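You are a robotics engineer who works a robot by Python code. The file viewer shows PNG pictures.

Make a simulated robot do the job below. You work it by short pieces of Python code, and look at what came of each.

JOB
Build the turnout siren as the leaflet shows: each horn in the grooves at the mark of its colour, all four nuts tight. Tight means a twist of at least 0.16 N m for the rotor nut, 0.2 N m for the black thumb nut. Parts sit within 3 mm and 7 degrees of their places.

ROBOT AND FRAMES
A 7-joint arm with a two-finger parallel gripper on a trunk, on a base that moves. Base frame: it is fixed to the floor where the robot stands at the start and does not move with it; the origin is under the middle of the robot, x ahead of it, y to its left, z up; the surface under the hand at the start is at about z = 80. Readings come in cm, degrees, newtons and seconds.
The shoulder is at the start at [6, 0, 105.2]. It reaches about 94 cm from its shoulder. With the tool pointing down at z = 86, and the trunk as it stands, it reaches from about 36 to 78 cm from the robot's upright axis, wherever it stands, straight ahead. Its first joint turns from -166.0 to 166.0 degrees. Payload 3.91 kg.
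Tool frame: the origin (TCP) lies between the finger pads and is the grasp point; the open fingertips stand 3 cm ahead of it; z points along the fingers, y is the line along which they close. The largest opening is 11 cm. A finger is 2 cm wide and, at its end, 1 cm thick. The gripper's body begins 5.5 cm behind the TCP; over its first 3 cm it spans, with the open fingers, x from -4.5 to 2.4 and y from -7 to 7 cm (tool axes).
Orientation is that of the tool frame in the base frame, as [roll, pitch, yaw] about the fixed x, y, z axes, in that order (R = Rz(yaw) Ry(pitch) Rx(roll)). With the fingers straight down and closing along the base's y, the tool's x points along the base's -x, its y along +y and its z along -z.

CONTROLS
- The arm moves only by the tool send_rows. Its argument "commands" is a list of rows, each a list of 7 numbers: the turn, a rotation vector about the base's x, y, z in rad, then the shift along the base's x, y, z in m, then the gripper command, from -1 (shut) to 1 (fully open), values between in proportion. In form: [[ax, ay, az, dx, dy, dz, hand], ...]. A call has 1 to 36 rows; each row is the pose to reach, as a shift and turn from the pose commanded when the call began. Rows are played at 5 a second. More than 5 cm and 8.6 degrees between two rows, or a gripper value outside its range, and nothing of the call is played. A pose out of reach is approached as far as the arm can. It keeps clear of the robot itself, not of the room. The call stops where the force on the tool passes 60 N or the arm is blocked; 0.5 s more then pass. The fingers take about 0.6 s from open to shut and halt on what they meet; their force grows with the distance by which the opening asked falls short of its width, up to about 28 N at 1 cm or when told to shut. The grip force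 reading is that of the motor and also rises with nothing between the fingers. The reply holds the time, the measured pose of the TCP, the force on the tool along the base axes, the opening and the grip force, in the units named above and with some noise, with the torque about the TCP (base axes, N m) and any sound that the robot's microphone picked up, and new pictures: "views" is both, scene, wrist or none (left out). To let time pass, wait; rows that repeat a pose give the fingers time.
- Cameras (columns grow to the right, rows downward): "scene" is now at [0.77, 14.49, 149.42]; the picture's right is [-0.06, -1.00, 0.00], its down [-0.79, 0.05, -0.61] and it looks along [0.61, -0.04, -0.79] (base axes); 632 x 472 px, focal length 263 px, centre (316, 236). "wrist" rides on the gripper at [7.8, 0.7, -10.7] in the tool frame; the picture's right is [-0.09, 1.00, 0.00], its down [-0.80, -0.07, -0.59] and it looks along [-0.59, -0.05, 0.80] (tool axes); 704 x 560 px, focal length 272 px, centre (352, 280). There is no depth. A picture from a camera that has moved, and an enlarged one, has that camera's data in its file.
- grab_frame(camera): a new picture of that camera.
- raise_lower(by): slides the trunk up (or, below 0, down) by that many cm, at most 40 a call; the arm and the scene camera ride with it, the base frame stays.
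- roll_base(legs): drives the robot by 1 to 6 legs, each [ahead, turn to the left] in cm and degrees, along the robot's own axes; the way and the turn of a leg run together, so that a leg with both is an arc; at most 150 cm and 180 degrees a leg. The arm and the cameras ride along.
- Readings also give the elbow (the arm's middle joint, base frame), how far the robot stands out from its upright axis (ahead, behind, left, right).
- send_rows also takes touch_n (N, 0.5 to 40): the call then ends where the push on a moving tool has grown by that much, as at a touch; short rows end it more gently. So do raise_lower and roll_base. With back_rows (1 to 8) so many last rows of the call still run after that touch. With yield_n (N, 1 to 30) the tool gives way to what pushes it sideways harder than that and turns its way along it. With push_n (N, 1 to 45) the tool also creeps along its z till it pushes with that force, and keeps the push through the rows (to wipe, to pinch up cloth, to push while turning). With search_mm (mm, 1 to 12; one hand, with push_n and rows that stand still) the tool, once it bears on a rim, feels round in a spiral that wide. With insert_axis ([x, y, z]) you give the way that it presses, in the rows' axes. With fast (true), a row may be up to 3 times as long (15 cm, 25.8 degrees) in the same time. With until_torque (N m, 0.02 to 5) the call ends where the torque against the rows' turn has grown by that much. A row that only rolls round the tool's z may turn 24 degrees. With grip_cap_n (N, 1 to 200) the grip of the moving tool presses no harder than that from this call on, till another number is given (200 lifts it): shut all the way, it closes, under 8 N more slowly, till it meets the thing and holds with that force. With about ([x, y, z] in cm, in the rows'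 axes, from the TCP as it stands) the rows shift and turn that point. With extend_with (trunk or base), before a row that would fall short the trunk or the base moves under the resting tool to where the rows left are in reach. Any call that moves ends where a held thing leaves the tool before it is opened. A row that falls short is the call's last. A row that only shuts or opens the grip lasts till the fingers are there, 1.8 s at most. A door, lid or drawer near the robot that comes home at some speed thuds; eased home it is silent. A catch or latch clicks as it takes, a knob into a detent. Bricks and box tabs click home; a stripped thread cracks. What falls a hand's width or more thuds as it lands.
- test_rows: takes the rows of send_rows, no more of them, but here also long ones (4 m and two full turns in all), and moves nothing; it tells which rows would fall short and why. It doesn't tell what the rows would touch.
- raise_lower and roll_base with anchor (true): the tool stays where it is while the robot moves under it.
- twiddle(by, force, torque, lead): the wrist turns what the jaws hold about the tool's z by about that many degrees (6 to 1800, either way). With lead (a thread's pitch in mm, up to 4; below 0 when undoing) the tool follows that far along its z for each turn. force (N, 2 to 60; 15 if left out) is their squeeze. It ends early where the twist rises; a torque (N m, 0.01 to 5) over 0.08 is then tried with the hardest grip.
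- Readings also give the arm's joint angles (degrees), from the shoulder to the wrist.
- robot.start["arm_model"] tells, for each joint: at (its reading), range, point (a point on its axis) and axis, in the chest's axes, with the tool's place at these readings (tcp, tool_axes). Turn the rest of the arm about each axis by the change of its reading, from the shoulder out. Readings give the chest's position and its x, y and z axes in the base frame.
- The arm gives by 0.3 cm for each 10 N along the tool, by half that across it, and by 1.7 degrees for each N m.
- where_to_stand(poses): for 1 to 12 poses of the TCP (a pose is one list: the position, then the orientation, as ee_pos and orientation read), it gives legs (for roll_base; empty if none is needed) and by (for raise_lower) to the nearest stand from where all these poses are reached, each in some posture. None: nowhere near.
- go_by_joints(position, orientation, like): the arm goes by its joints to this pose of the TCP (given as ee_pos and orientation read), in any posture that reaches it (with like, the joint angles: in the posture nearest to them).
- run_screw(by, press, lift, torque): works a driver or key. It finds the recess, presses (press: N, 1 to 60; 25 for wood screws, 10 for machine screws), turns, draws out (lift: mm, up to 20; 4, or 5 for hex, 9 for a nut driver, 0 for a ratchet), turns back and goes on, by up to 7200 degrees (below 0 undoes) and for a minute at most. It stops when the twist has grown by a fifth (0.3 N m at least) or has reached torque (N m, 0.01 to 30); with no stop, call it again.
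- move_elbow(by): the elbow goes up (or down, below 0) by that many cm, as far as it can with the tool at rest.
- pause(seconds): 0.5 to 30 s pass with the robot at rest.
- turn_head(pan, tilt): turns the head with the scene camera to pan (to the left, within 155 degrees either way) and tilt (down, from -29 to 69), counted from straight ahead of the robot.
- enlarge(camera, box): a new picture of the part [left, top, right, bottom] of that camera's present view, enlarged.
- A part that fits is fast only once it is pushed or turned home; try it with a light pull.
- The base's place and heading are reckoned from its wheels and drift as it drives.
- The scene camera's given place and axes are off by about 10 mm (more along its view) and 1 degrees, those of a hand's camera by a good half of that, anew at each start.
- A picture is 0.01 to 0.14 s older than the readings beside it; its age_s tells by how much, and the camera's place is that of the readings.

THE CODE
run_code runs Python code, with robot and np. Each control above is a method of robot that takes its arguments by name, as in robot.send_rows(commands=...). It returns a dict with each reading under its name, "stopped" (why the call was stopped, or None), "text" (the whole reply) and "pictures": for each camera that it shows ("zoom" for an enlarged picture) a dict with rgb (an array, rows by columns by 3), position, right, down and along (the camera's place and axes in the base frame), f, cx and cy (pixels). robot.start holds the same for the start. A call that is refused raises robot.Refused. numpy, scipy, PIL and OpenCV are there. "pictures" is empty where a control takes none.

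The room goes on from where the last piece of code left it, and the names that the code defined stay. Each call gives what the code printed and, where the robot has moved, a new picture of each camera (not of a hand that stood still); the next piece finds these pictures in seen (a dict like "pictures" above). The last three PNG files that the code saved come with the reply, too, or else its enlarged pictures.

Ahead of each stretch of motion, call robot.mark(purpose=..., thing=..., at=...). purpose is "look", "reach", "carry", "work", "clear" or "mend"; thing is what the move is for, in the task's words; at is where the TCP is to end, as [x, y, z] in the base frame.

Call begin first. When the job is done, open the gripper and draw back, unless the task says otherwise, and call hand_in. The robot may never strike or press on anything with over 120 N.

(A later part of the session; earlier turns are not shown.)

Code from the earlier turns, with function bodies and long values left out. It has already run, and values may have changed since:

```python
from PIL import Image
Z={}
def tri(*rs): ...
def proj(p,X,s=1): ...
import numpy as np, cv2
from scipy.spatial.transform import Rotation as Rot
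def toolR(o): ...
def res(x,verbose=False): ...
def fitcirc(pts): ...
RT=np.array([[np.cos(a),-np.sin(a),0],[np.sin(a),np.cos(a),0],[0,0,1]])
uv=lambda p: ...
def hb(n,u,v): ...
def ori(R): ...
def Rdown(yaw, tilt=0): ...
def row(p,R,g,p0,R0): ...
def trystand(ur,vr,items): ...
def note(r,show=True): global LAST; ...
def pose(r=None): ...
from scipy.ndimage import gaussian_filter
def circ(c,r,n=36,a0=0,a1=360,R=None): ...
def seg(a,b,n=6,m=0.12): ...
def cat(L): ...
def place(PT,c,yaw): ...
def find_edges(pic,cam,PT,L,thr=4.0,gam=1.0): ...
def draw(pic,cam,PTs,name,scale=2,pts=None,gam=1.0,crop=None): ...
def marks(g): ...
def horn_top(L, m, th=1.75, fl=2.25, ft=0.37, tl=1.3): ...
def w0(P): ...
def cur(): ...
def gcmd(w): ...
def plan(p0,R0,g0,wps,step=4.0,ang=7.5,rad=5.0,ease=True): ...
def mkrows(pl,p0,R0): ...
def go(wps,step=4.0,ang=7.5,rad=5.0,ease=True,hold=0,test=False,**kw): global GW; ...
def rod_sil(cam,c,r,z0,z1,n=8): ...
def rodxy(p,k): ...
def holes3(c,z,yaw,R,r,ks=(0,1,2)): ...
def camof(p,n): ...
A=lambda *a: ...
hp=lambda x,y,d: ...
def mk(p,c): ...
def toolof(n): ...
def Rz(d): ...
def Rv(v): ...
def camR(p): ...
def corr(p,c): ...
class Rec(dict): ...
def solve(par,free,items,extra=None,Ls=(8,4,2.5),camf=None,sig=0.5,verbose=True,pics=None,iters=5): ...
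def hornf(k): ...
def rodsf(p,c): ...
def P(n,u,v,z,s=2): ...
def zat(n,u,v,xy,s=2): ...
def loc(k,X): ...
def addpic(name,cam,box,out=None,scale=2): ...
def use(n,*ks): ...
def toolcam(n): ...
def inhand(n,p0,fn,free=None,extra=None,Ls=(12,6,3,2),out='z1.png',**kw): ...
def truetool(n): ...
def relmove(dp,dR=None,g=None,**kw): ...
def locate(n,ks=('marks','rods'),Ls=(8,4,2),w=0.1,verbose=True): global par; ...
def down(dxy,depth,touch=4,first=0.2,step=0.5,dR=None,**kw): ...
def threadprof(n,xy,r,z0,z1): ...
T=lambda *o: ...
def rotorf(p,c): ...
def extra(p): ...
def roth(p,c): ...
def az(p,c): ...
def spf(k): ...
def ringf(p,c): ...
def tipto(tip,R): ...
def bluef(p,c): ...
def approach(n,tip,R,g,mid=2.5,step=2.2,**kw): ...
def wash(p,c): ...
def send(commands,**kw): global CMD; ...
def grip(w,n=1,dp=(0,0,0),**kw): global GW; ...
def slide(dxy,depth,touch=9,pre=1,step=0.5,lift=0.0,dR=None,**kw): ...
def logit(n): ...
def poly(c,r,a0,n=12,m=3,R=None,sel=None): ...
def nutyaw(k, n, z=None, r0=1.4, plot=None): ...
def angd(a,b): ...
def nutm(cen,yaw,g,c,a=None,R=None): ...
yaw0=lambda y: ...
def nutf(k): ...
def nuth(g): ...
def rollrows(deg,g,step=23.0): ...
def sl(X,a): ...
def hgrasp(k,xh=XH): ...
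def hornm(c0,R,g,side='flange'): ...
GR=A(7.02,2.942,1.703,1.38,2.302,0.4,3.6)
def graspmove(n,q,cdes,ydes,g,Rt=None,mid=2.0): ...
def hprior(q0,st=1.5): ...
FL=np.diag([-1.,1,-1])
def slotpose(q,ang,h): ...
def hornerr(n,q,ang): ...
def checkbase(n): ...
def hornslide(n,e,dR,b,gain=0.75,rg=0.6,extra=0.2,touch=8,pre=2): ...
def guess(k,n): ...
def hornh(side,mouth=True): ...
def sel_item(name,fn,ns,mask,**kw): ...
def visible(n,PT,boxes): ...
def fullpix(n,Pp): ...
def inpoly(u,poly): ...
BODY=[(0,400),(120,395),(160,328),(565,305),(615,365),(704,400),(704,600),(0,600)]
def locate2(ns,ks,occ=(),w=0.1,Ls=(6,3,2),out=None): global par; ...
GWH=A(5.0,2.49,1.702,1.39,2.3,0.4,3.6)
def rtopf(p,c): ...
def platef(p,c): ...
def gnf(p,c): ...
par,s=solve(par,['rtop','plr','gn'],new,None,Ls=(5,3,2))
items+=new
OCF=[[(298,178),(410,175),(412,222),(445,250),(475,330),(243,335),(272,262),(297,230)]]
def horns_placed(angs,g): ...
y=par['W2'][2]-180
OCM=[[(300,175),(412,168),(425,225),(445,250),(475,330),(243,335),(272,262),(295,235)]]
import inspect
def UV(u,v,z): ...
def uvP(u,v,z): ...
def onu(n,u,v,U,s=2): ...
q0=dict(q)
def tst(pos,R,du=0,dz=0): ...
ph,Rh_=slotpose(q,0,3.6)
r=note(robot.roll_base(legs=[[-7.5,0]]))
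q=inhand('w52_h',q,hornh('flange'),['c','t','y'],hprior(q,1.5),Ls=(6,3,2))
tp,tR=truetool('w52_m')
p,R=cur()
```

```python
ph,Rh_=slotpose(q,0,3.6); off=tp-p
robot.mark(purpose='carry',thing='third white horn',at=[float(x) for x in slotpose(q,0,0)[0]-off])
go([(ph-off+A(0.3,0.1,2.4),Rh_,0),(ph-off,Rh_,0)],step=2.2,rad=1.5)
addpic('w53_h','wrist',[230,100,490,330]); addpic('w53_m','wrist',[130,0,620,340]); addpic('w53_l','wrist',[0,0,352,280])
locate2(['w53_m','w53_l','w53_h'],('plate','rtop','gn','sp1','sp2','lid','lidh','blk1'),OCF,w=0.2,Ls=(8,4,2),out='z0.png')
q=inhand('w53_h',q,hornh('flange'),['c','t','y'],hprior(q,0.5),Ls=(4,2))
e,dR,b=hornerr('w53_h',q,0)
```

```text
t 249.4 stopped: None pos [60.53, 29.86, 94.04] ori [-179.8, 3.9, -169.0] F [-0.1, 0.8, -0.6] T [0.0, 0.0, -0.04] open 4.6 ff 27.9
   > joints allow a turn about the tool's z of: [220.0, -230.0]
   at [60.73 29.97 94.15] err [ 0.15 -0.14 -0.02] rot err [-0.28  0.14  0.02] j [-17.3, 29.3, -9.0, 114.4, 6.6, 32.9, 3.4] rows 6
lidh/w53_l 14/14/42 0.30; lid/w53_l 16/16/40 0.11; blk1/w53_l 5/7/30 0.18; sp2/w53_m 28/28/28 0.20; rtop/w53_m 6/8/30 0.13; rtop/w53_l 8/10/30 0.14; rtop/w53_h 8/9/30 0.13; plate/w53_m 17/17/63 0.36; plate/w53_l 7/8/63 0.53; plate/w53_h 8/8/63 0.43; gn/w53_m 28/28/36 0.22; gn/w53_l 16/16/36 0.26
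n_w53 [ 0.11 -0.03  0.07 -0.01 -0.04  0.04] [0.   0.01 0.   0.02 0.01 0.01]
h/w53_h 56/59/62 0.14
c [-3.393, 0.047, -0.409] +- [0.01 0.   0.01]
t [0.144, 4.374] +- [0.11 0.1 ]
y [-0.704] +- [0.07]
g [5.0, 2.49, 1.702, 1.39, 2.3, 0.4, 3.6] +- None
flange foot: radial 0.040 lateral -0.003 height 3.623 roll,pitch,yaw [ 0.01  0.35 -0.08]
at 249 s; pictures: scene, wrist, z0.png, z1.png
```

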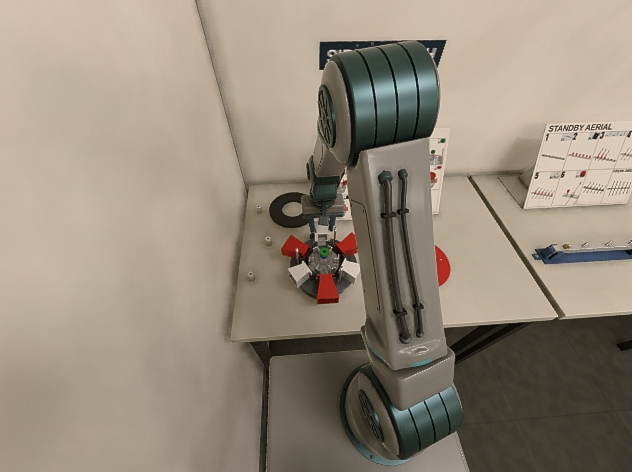

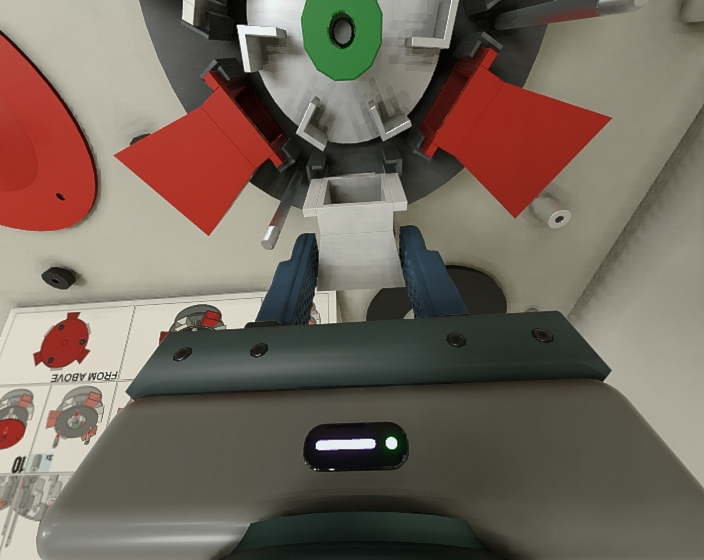

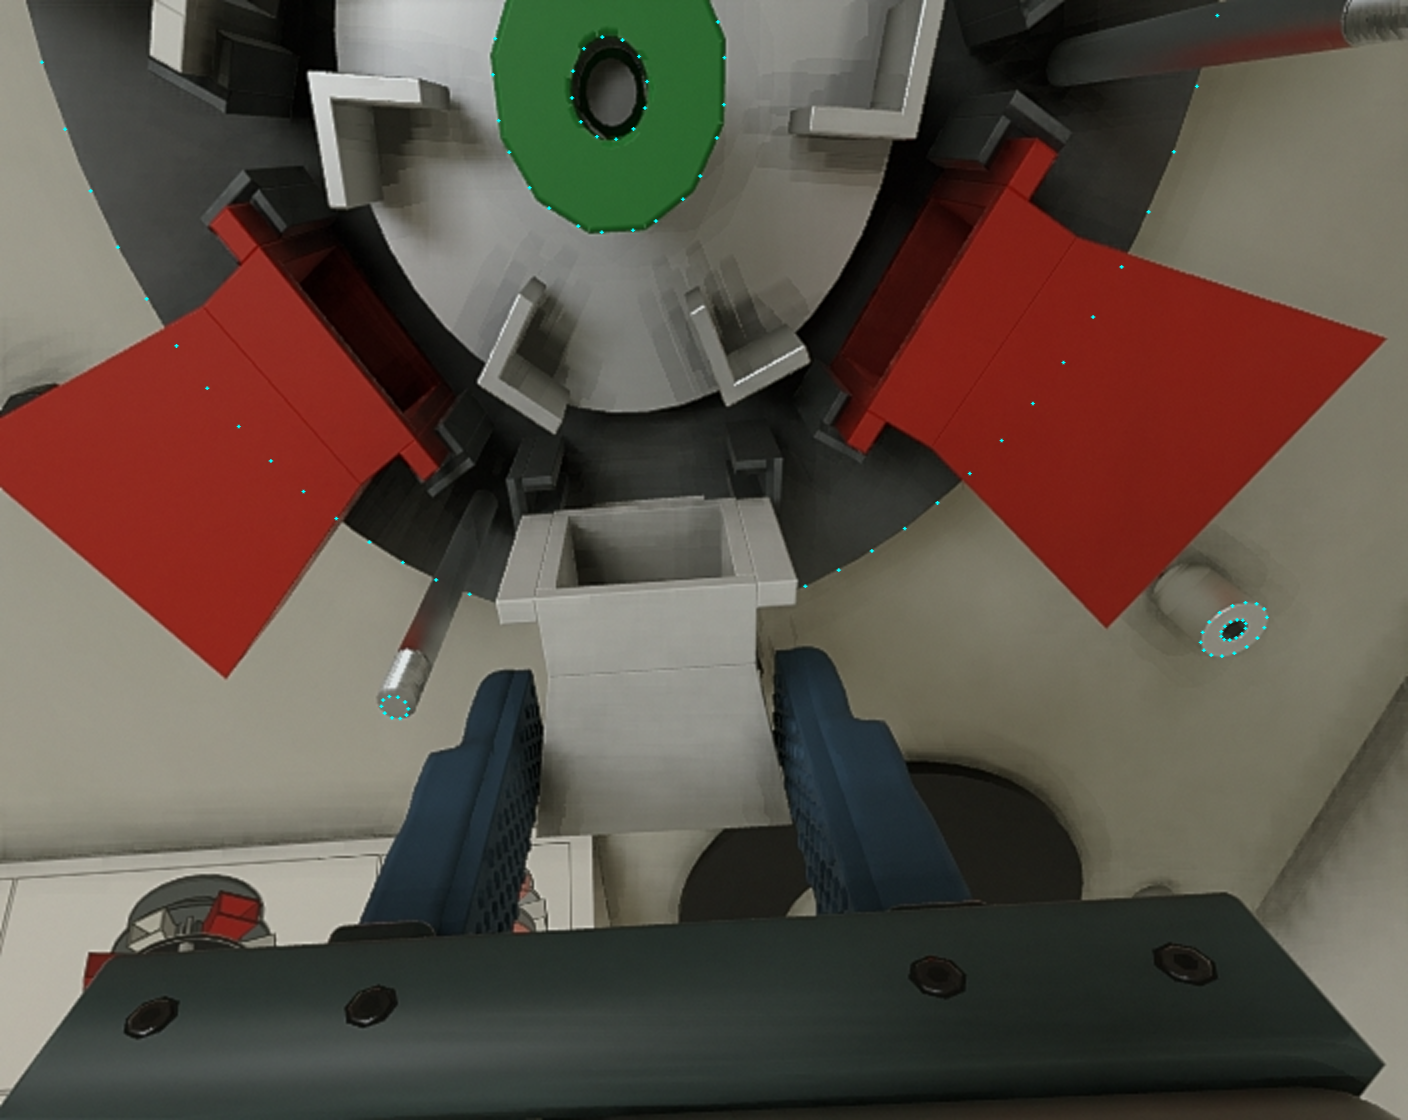

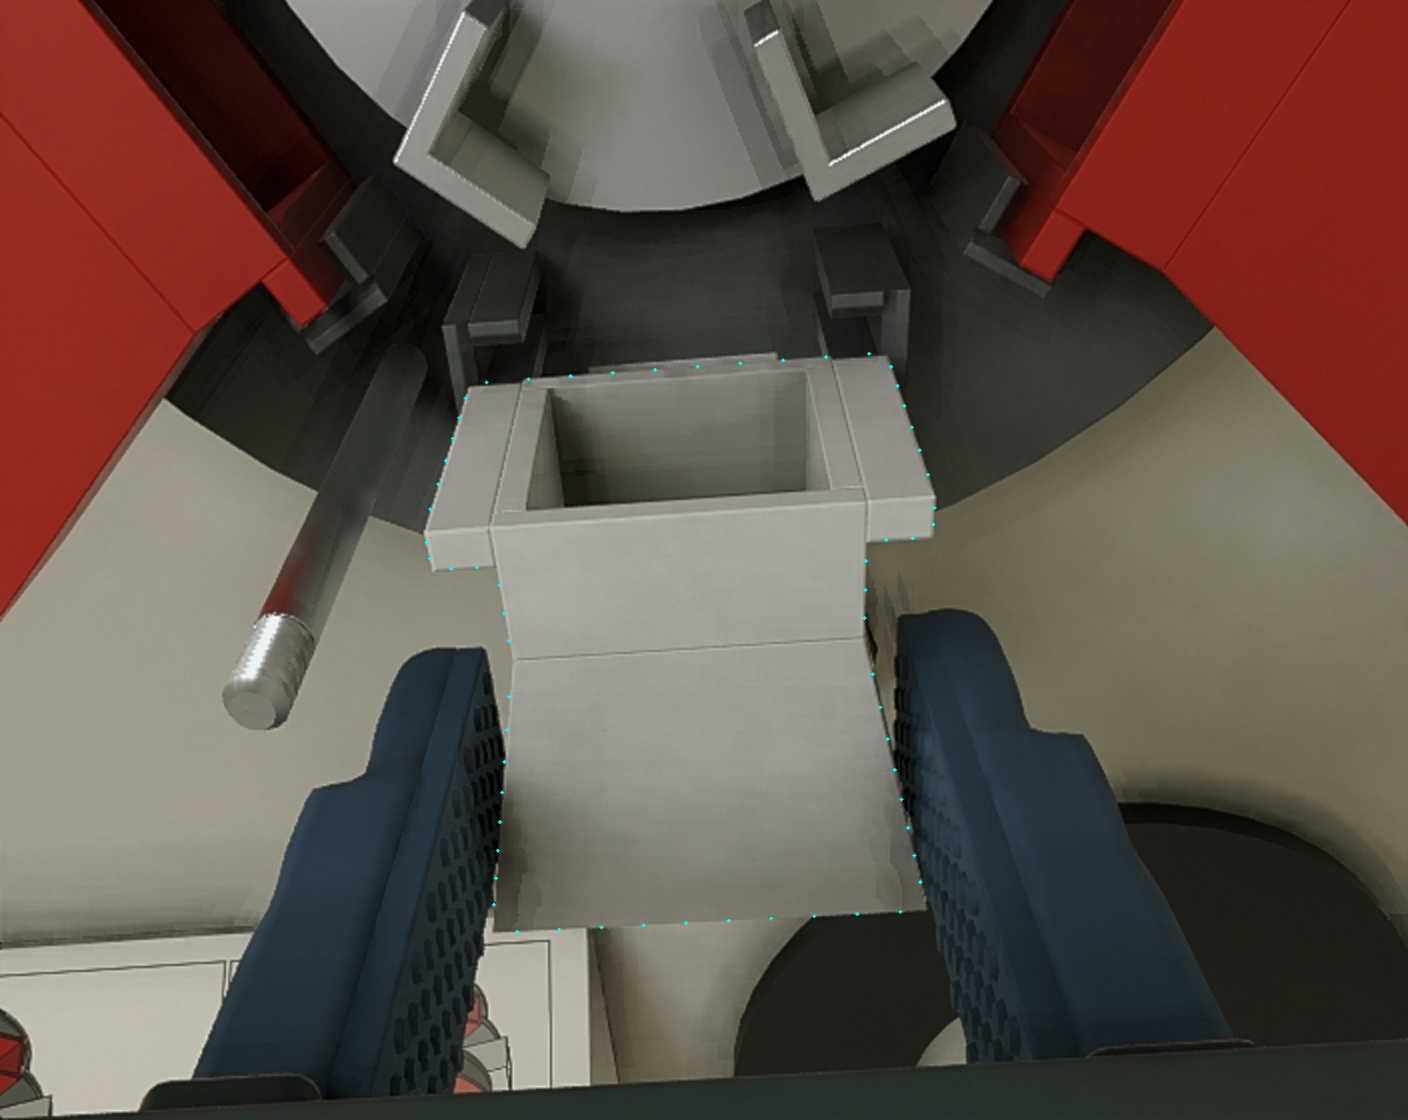

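```python
r=hornslide('w53_h',e,dR,b,gain=0.8,pre=1,extra=0.3)
addpic('w54_h','wrist',[230,100,490,330]); addpic('w54_m','wrist',[130,0,620,340]); addpic('w54_l','wrist',[0,0,352,280])
locate2(['w54_m','w54_l','w54_h'],('gn','sp2','lid','lidh','blk1','reds'),OCF,w=0.2,Ls=(8,4,2))
q=inhand('w54_h',q,hornh('flange'),['c','t','y'],hprior(q,0.5),Ls=(4,2))
e,dR,b=hornerr('w54_h',q,0)
```

```text
shift [-0.05 -0.    0.01] turn [ 0.03 -0.21  0.05]
t 252.1 stopped: stopped in row 10: the force on the tool changed by as much as was asked; the commanded pose now lies on the row's line, as far along as the tool got pos [60.59, 30.09, 90.46] ori [-179.8, 4.5, -169.1] F [-0.3, 0.9, 0.5] T [0.03, 0.01, 0.0] open 4.6 ff 27.8
   > joints allow a turn about the tool's z of: [220.0, -240.0]
   > stopped in row 10: the force on the tool changed by as much as was asked; the commanded pose now lies on the row's line, as far along as the tool got
   at [60.62 30.07 90.55] moved [-0.11  0.09 -3.6 ]
lidh/w54_l 14/14/42 0.10; lid/w54_l 12/12/40 0.13; sp2/w54_m 28/28/28 0.18; gn/w54_m 25/27/36 0.10; gn/w54_l 17/17/36 0.08; reds/w54_m 6/16/78 1.22; reds/w54_l 6/8/78 0.93; reds/w54_h 0/2/78 1.05
n_w54 [ 0.01 -0.07  0.07 -0.05 -0.07  0.07] [0.   0.01 0.   0.02 0.01 0.01]
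h/w54_h 48/52/62 0.12
c [-3.374, 0.049, -0.392] +- [0.01 0.   0.01]
t [0.025, 4.737] +- [0.21 0.09]
y [-0.719] +- [0.09]
g [5.0, 2.49, 1.702, 1.39, 2.3, 0.4, 3.6] +- None
flange foot: radial -0.038 lateral -0.001 height -0.011 roll,pitch,yaw [-0.11  0.12 -0.11]
at 252 s; pictures: scene, wrist, z1.png
```

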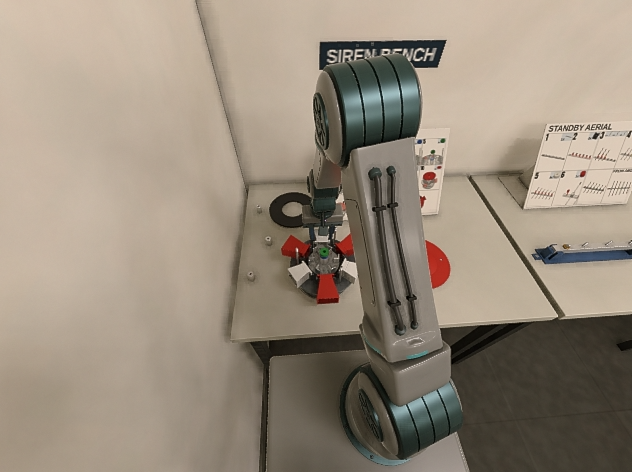

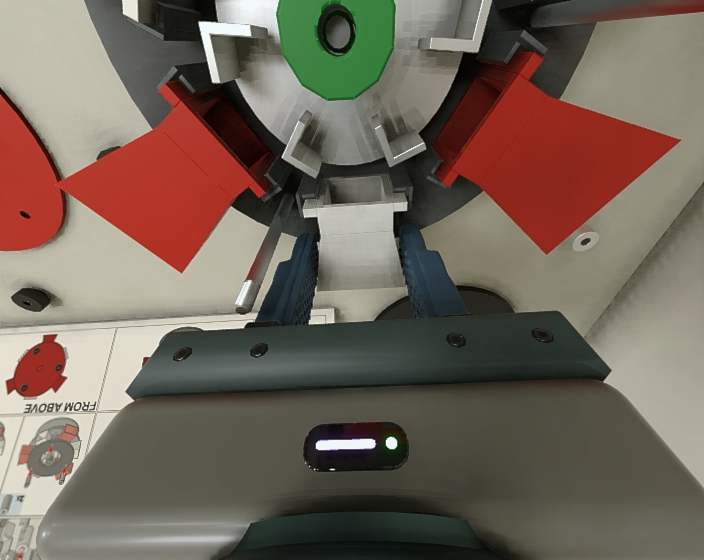

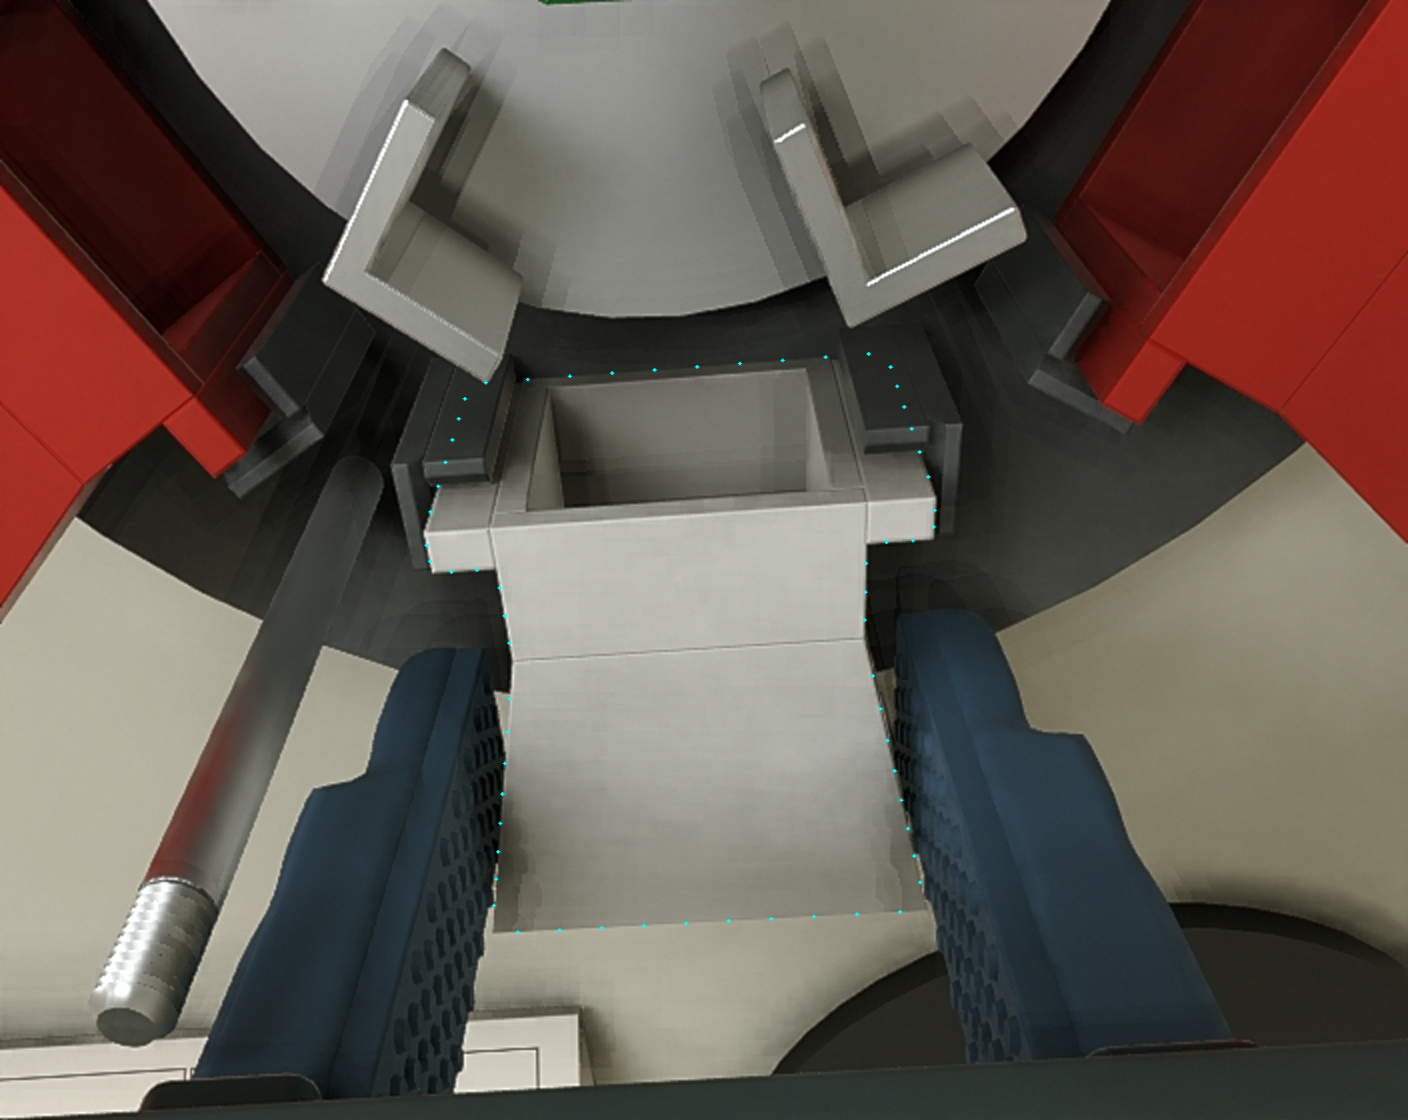

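```python
p,R=cur(); off=truetool('w54_m')[0]-p; print(off)
robot.mark(purpose='clear',thing='third white horn',at=[float(p[0]),float(p[1]),float(p[2]+4)])
grip(5.7)
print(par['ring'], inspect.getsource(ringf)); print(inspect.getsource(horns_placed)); print([ (it[0],it[3:] ) for it in items])
phi=par['ring'][3]+120; gp=par['ring'][:2]+6.59*A(np.cos(np.radians(phi)),np.sin(np.radians(phi))); Rg=Rdown(phi-90); print(phi,gp)
robot.mark(purpose='reach',thing='black ring',at=[float(gp[0]),float(gp[1]),83.2])
go([(p+A(0.1,0,5.0),R,5.7,1.5),(A(67.5,37,96.5),Rdown(50,2),6.2,5),(A(*gp,90.0),Rg,6.2,2.5),(A(*gp,86.0),Rg,6.2)],step=3.6,ang=7.5)
addpic('w55_a','wrist',[0,0,470,374],out='z0.png'); addpic('w55_m','wrist',[130,0,704,340]); addpic('w55_h','wrist',[270,150,470,310],out='z1.png')
addpic('s55_a','scene',[265,215,385,310],out='z2.png')
```

```text
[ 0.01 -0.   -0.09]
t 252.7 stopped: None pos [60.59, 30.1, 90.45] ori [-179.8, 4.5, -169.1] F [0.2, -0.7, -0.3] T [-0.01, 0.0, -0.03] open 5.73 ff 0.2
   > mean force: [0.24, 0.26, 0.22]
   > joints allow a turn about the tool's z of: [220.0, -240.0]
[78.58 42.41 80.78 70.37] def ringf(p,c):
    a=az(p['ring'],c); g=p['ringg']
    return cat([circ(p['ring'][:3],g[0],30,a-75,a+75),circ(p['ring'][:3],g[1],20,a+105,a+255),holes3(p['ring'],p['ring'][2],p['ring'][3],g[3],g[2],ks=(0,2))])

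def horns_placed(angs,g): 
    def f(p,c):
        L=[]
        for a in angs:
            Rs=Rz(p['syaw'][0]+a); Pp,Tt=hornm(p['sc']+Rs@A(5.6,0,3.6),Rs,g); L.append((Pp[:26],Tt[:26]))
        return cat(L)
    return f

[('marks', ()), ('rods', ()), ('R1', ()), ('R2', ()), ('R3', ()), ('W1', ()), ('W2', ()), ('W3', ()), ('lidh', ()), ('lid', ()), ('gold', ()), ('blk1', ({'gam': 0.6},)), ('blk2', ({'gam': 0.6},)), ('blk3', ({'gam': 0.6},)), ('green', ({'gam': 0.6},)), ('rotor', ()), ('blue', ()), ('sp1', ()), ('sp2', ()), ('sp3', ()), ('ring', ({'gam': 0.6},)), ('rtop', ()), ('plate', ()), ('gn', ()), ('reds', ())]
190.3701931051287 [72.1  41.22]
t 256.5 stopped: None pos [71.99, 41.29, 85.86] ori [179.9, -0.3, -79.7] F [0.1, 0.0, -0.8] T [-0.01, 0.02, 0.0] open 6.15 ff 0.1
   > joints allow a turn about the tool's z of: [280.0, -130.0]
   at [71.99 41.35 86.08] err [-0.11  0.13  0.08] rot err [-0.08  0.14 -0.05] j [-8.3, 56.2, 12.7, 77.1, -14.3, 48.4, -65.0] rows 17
at 257 s; pictures: scene, wrist, z0.png, z1.png, z2.png
```

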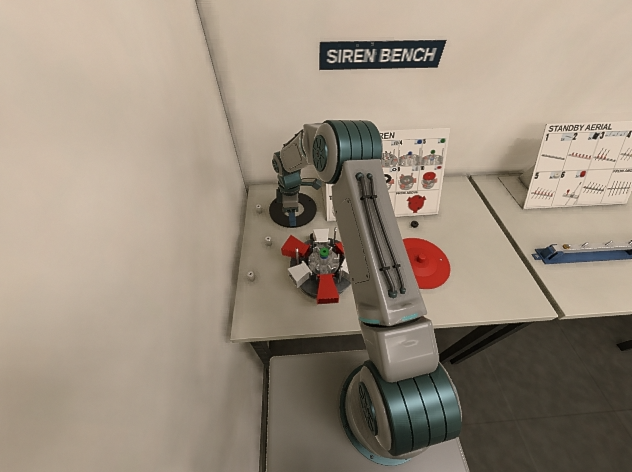

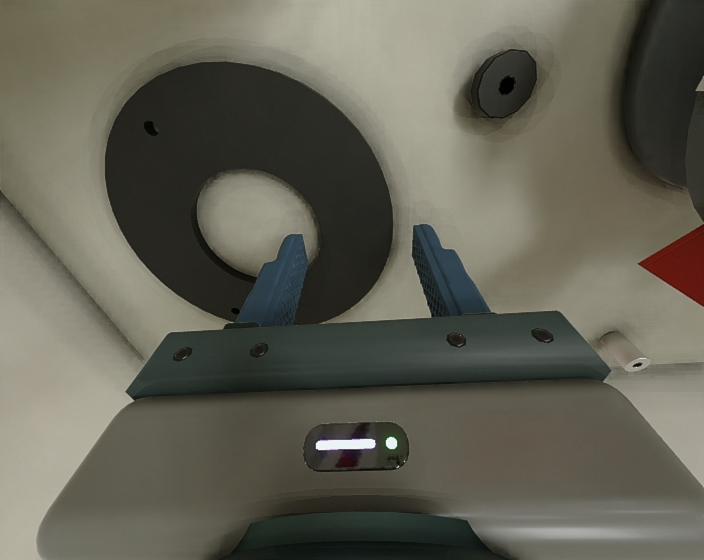

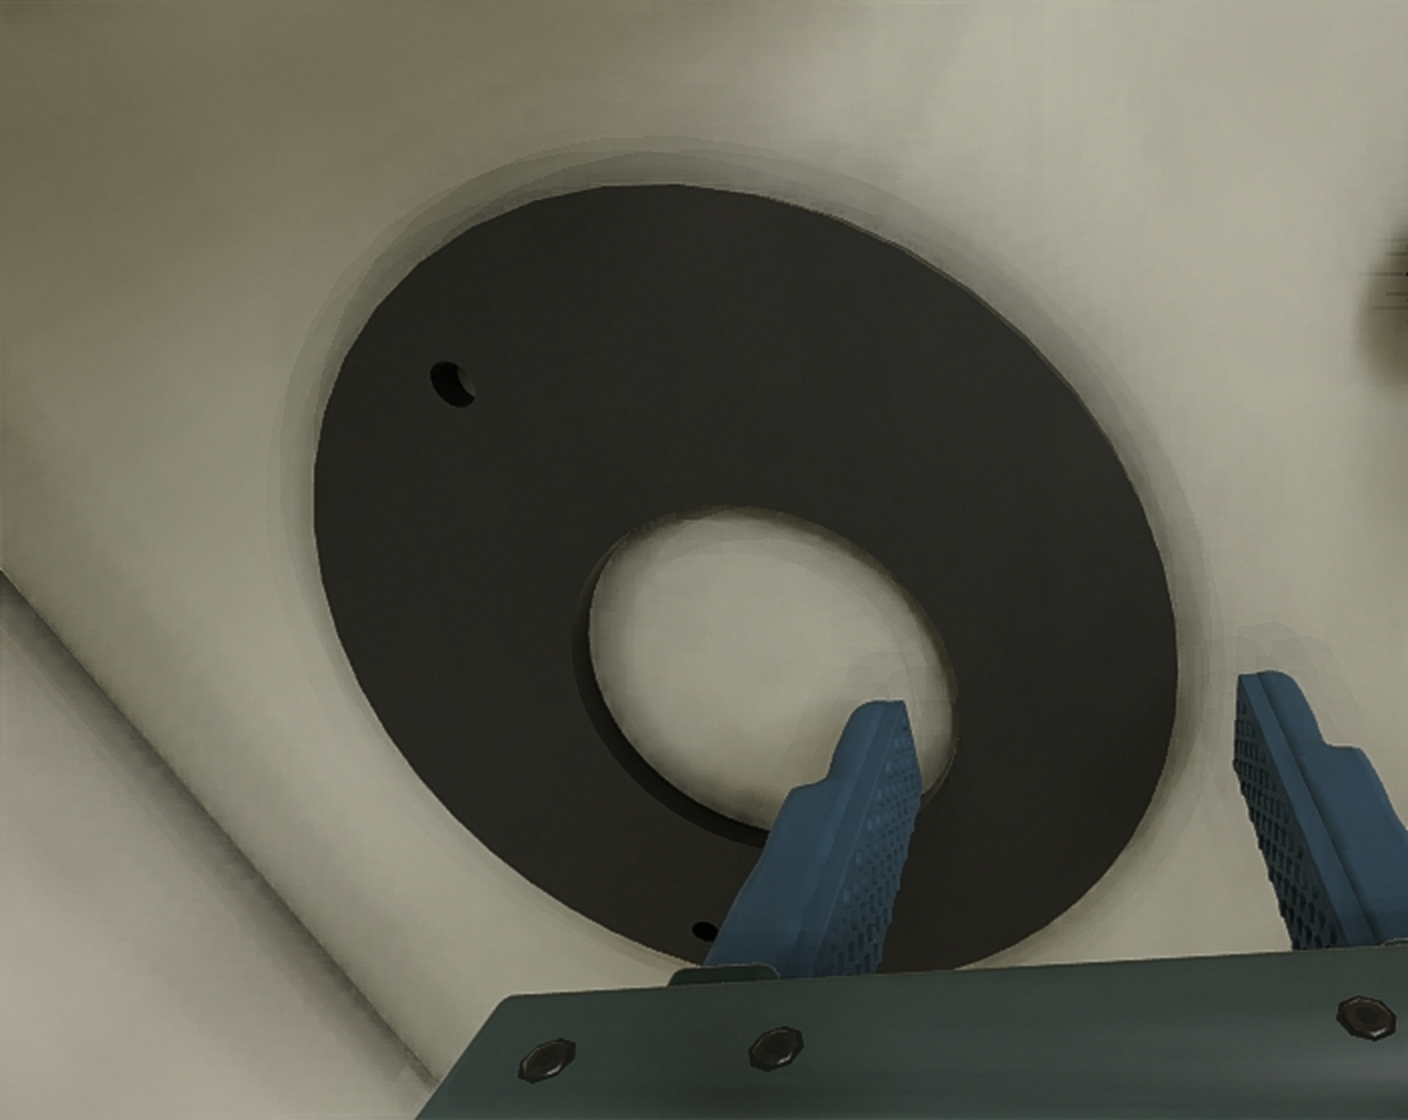

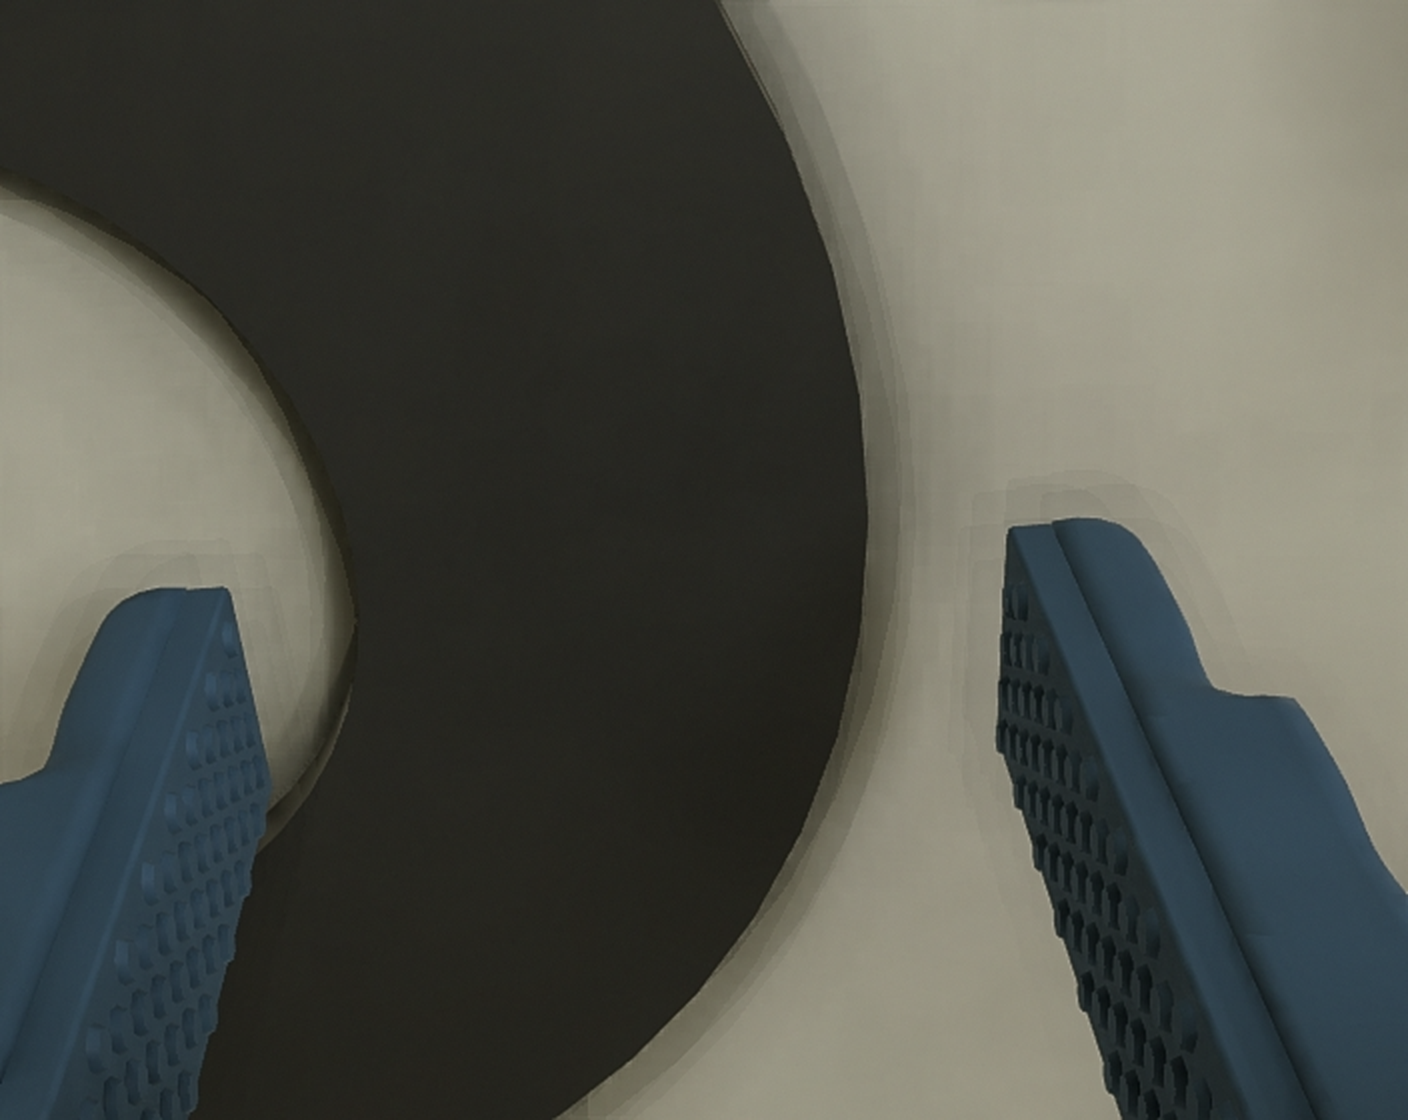

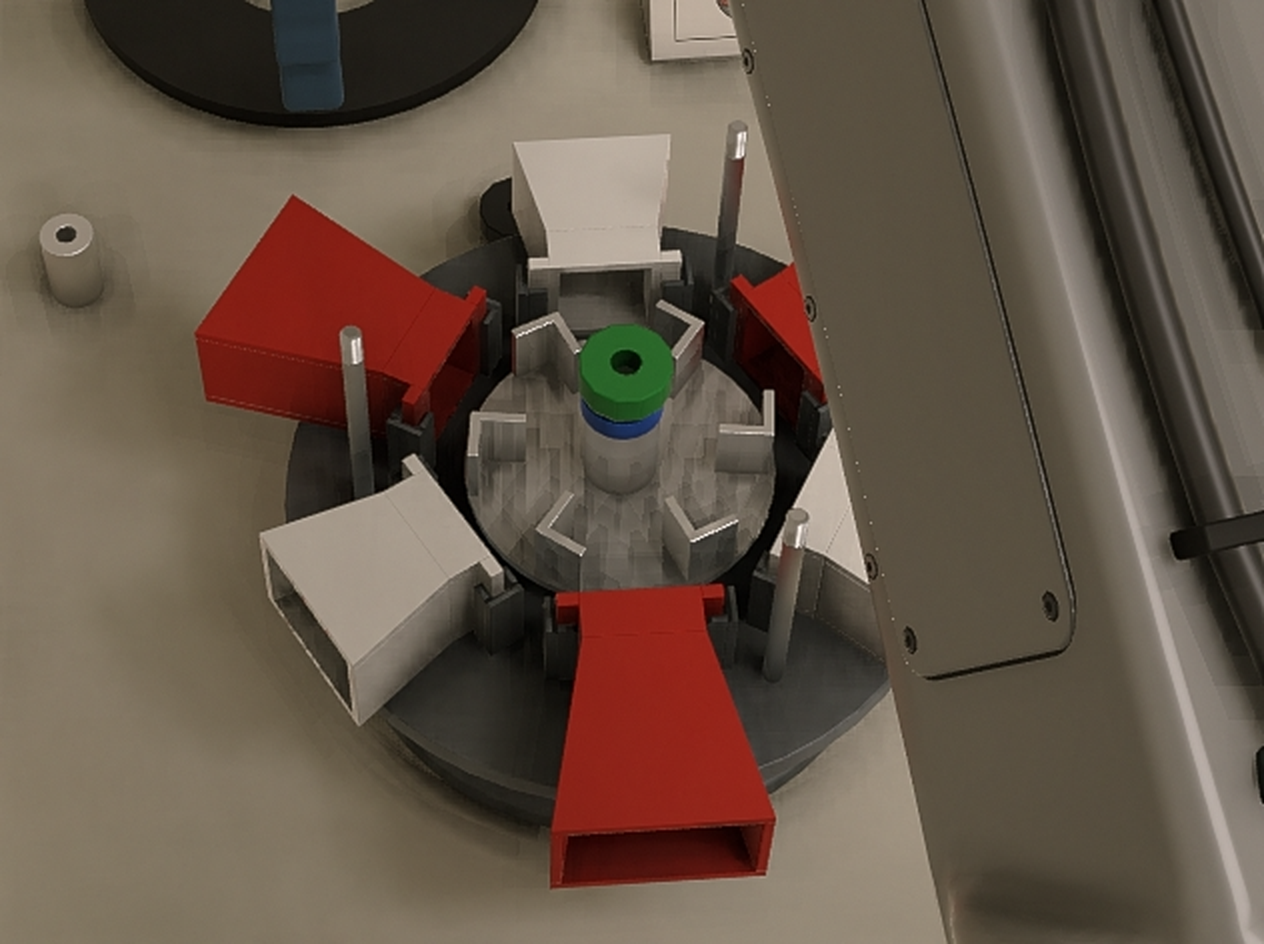

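```python
im=Z['w55_h']['rgb'].astype(float).mean(2); g=gaussian_filter(im,1.5); lo,hi=np.percentile(g[100:500,200:400],[1,99])
Image.fromarray((np.clip((g-lo)/(hi-lo),0,1)*255).astype(np.uint8)).resize((1056,840)).save('z0.png')
par['n_s55']=np.zeros(6)
its=[(it[0],it[1],['s55_a']) for it in items if it[0] in('rods','rtop','gn','sp2','plate')]
par,s=solve(par,['n_s55'],its,lambda p:p['n_s55']/0.2,Ls=(6,3,2)); print(par['n_s55'])
c=camof(par,'s55_a'); draw(Z['s55_a'],c,[horns_placed((60,180,300),GR)(par,c),horns_placed((0,120,240),GWH)(par,c)]+[it[1](par,c) for it in its],'z1.png')
```

```text
rods/s55_a 47/47/48 0.22; sp2/s55_a 28/28/28 0.15; rtop/s55_a 17/27/30 0.66; plate/s55_a 22/30/72 0.38; gn/s55_a 33/34/36 0.29
[-0.09  0.08  0.1   0.1   0.04 -0.06]
at 257 s; pictures: z0.png, z1.png
```

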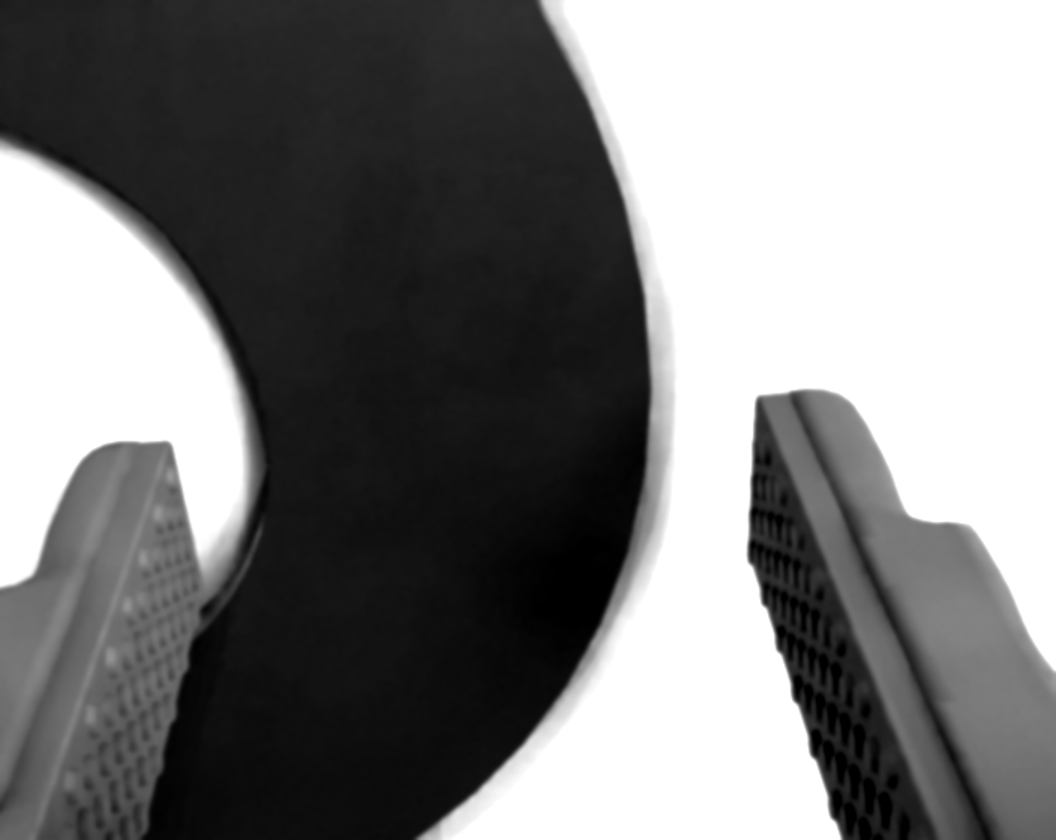

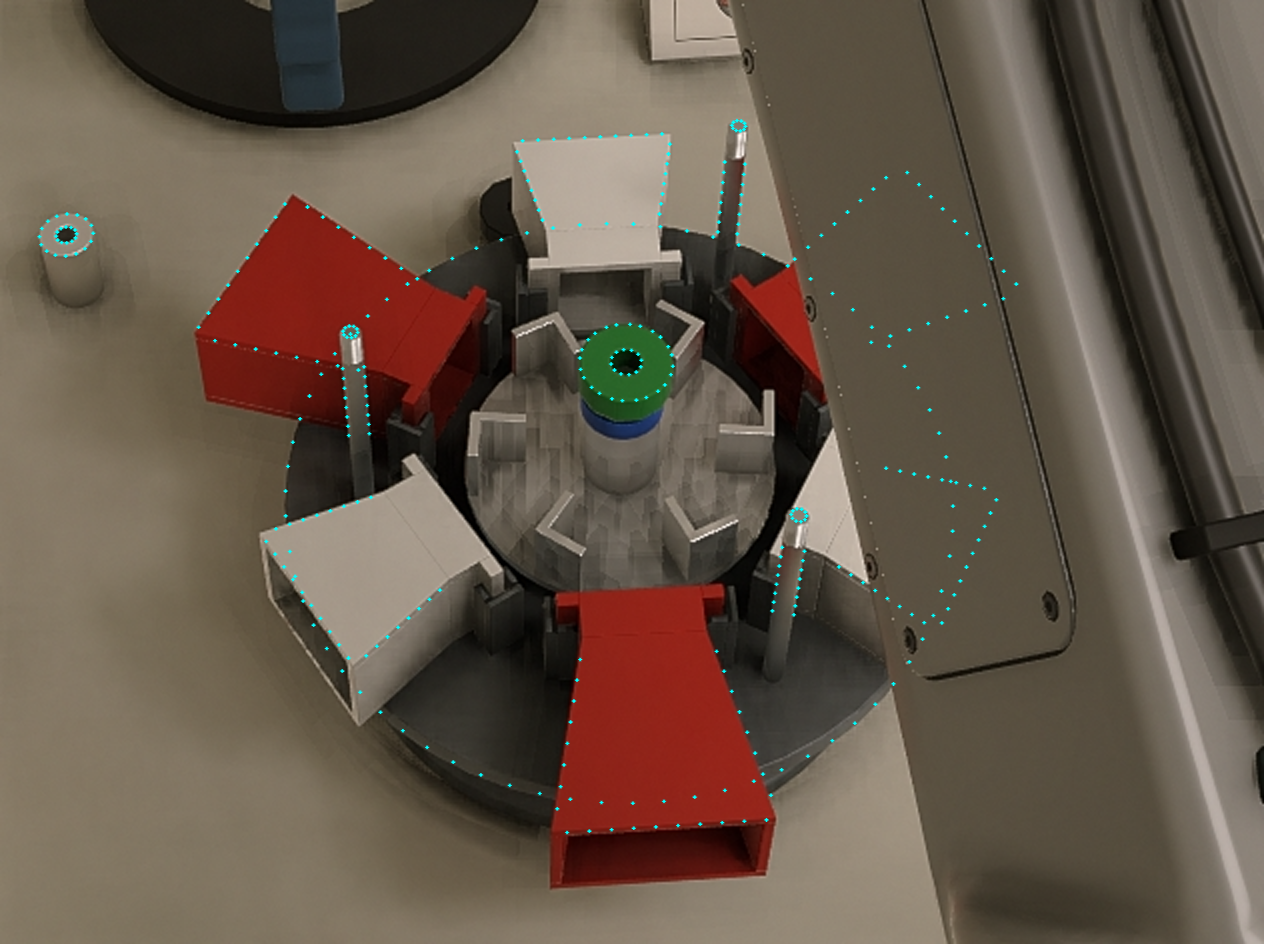

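```python
print(par['ringg']); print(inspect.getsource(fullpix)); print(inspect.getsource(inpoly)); print(BODY, OCF, OCM); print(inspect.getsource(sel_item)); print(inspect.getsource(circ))
def diskm(c0,R,cam,ro,ri,th,holes,Rh=7.6,rh=0.34,n=72,ni=48,nh=16):
    o=R.T@(cam['position']-c0); L=[]
    for r,sg,N in ((ro,1,n),(ri,-1,ni)):
        if not r: continue
        a=np.arange(N)*2*np.pi/N; nn=np.stack([np.cos(a),np.sin(a),0*a],1); Pp=nn*r
        face=sg*((o-Pp)*nn).sum(1)>0; Pp[face,2]=-th; L.append((Pp,np.stack([-np.sin(a),np.cos(a),0*a],1)))
    for h in holes: L.append(circ((Rh*np.cos(np.radians(h)),Rh*np.sin(np.radians(h)),0),rh,nh))
    Pp,Tt=cat(L); return Pp@R.T+c0,Tt@R.T
def masked(fn,q,n,occ):
    c=toolcam(n); Pp=fn(q,c)[0]; u=proj(c,Pp); z=Z[n]; W=seen['wrist']
    # to full-picture pixels
    d=Pp-c['position']; pw=dict(c); 
    s=z['f']/272.0; uf=np.stack([(u[:,0]-z['cx'])/s+352,(u[:,1]-z['cy'])/s+280],1)
    m=~inpoly(uf,BODY)
    for o in occ: m&=~inpoly(uf,o)
    return lambda p,c:tuple(x[m] for x in fn(p,c))
def ringh(p,c):
    R=Rv([*p['t'],0])@Rz(p['y'][0]); return diskm(p['c'],R,c,p['g'][0],p['g'][1],p['g'][2],(120,240),rh=p['g'][3],Rh=p['g'][4])
print(Z['w55_a']['f'],Z['w55_a']['cx'],Z['w55_a']['cy'])
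locate2(['w55_a','w55_m'],('ring','blk3','sp2'),[[(222,330),(240,312),(268,260),(288,231),(308,231),(311,265),(300,330)]],w=0.2)
tp,tR=truetool('w55_a'); M=tR.T@Rz(par['ring'][3]+120); y=np.degrees(np.arctan2(M[1,0],M[0,0])); 
q0=dict(c=tR.T@(par['ring'][:3]-tp),t=Rot.from_matrix(M@Rz(-y)).as_rotvec()[:2]*57.3,y=A(y),g=A(8.98,4.2,0.8,0.34,7.6)); print(q0)
FL62=[(222,330),(240,312),(266,260),(286,230),(308,230),(313,265),(302,330)]
q=inhand('w55_a',q0,masked(ringh,q0,'w55_a',[FL62]),['c','t','y','g'],lambda p:np.r_[(p['t']-q0['t'])/0.2,(p['c'][2]-q0['c'][2])/0.01],Ls=(6,3,2),gam=0.6)
```

```text
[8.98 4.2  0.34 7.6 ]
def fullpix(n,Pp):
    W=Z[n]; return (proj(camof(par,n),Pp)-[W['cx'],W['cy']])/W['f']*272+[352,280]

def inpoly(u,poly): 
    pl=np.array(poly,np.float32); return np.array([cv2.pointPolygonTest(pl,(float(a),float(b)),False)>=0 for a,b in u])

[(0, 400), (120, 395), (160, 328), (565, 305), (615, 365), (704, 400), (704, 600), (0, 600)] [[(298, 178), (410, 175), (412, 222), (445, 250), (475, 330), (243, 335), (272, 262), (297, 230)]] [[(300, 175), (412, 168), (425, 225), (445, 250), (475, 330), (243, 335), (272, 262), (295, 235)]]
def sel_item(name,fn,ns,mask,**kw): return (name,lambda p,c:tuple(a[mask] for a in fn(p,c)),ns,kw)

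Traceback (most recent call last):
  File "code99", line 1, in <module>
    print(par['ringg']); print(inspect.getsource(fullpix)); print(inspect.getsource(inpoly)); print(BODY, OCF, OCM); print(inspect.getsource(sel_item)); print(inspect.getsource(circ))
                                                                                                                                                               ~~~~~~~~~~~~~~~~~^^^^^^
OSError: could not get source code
at 257 s; pictures: none, as the robot has not moved
```

```python
def diskm(c0,R,cam,ro,ri,th,holes,Rh=7.6,rh=0.34,n=72,ni=48,nh=16):
    o=R.T@(cam['position']-c0); L=[]
    for r,sg,N in ((ro,1,n),(ri,-1,ni)):
        if not r: continue
        a=np.arange(N)*2*np.pi/N; nn=np.stack([np.cos(a),np.sin(a),0*a],1); Pp=nn*r
        face=sg*((o-Pp)*nn).sum(1)>0; Pp[face,2]=-th; L.append((Pp,np.stack([-np.sin(a),np.cos(a),0*a],1)))
    for h in holes: L.append(circ((Rh*np.cos(np.radians(h)),Rh*np.sin(np.radians(h)),0),rh,nh))
    Pp,Tt=cat(L); return Pp@R.T+c0,Tt@R.T
def masked(fn,q,n,occ):
    c=toolcam(n); u=proj(c,fn(q,c)[0]); z=Z[n]; uf=(u-[z['cx'],z['cy']])/z['f']*272+[352,280]
    m=~inpoly(uf,BODY)
    for o in occ: m&=~inpoly(uf,o)
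    return lambda p,c:tuple(x[m] for x in fn(p,c))
def ringh(p,c):
    R=Rv([*p['t'],0])@Rz(p['y'][0]); return diskm(p['c'],R,c,p['g'][0],p['g'][1],p['g'][2],(120,240),rh=p['g'][3],Rh=p['g'][4])
FL62=[(222,330),(240,312),(266,260),(286,230),(308,230),(313,265),(302,330)]
locate2(['w55_a','w55_m'],('ring','blk3','sp2'),[FL62],w=0.2)
tp,tR=truetool('w55_a'); M=tR.T@Rz(par['ring'][3]+120); y=np.degrees(np.arctan2(M[1,0],M[0,0])); 
q0=dict(c=tR.T@(par['ring'][:3]-tp),t=Rot.from_matrix(M@Rz(-y)).as_rotvec()[:2]*57.3,y=A(y),g=A(8.98,4.2,0.8,0.34,7.6)); print(q0)
q=inhand('w55_a',q0,masked(ringh,q0,'w55_a',[FL62]),['c','t','y','g'],lambda p:np.r_[(p['t']-q0['t'])/0.2,(p['c'][2]-q0['c'][2])/0.01],Ls=(6,3,2),gam=0.6)
```

```text
blk3/w55_m 29/30/30 0.24; ring/w55_a 60/60/66 0.13; ring/w55_m 53/54/66 0.15
n_w55 [ 0.02 -0.09  0.04 -0.02  0.    0.02] [0.02 0.01 0.01 0.05 0.05 0.03]
{'c': array([-0.09, -6.71, -5.2 ]), 't': array([-0.17, -0.03]), 'y': array([90.06]), 'g': array([8.98, 4.2 , 0.8 , 0.34, 7.6 ])}
h/w55_a 118/125/129 0.19
c [-0.091, -6.711, -5.198] +- [0.01 0.01 0.01]
t [-0.1, -0.028] +- [0.08 0.08]
y [90.096] +- [0.07]
g [8.989, 3.983, 0.511, 0.351, 7.606] +- [0.01 0.01 0.02 0.   0.01]
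at 257 s; pictures: z1.png
```

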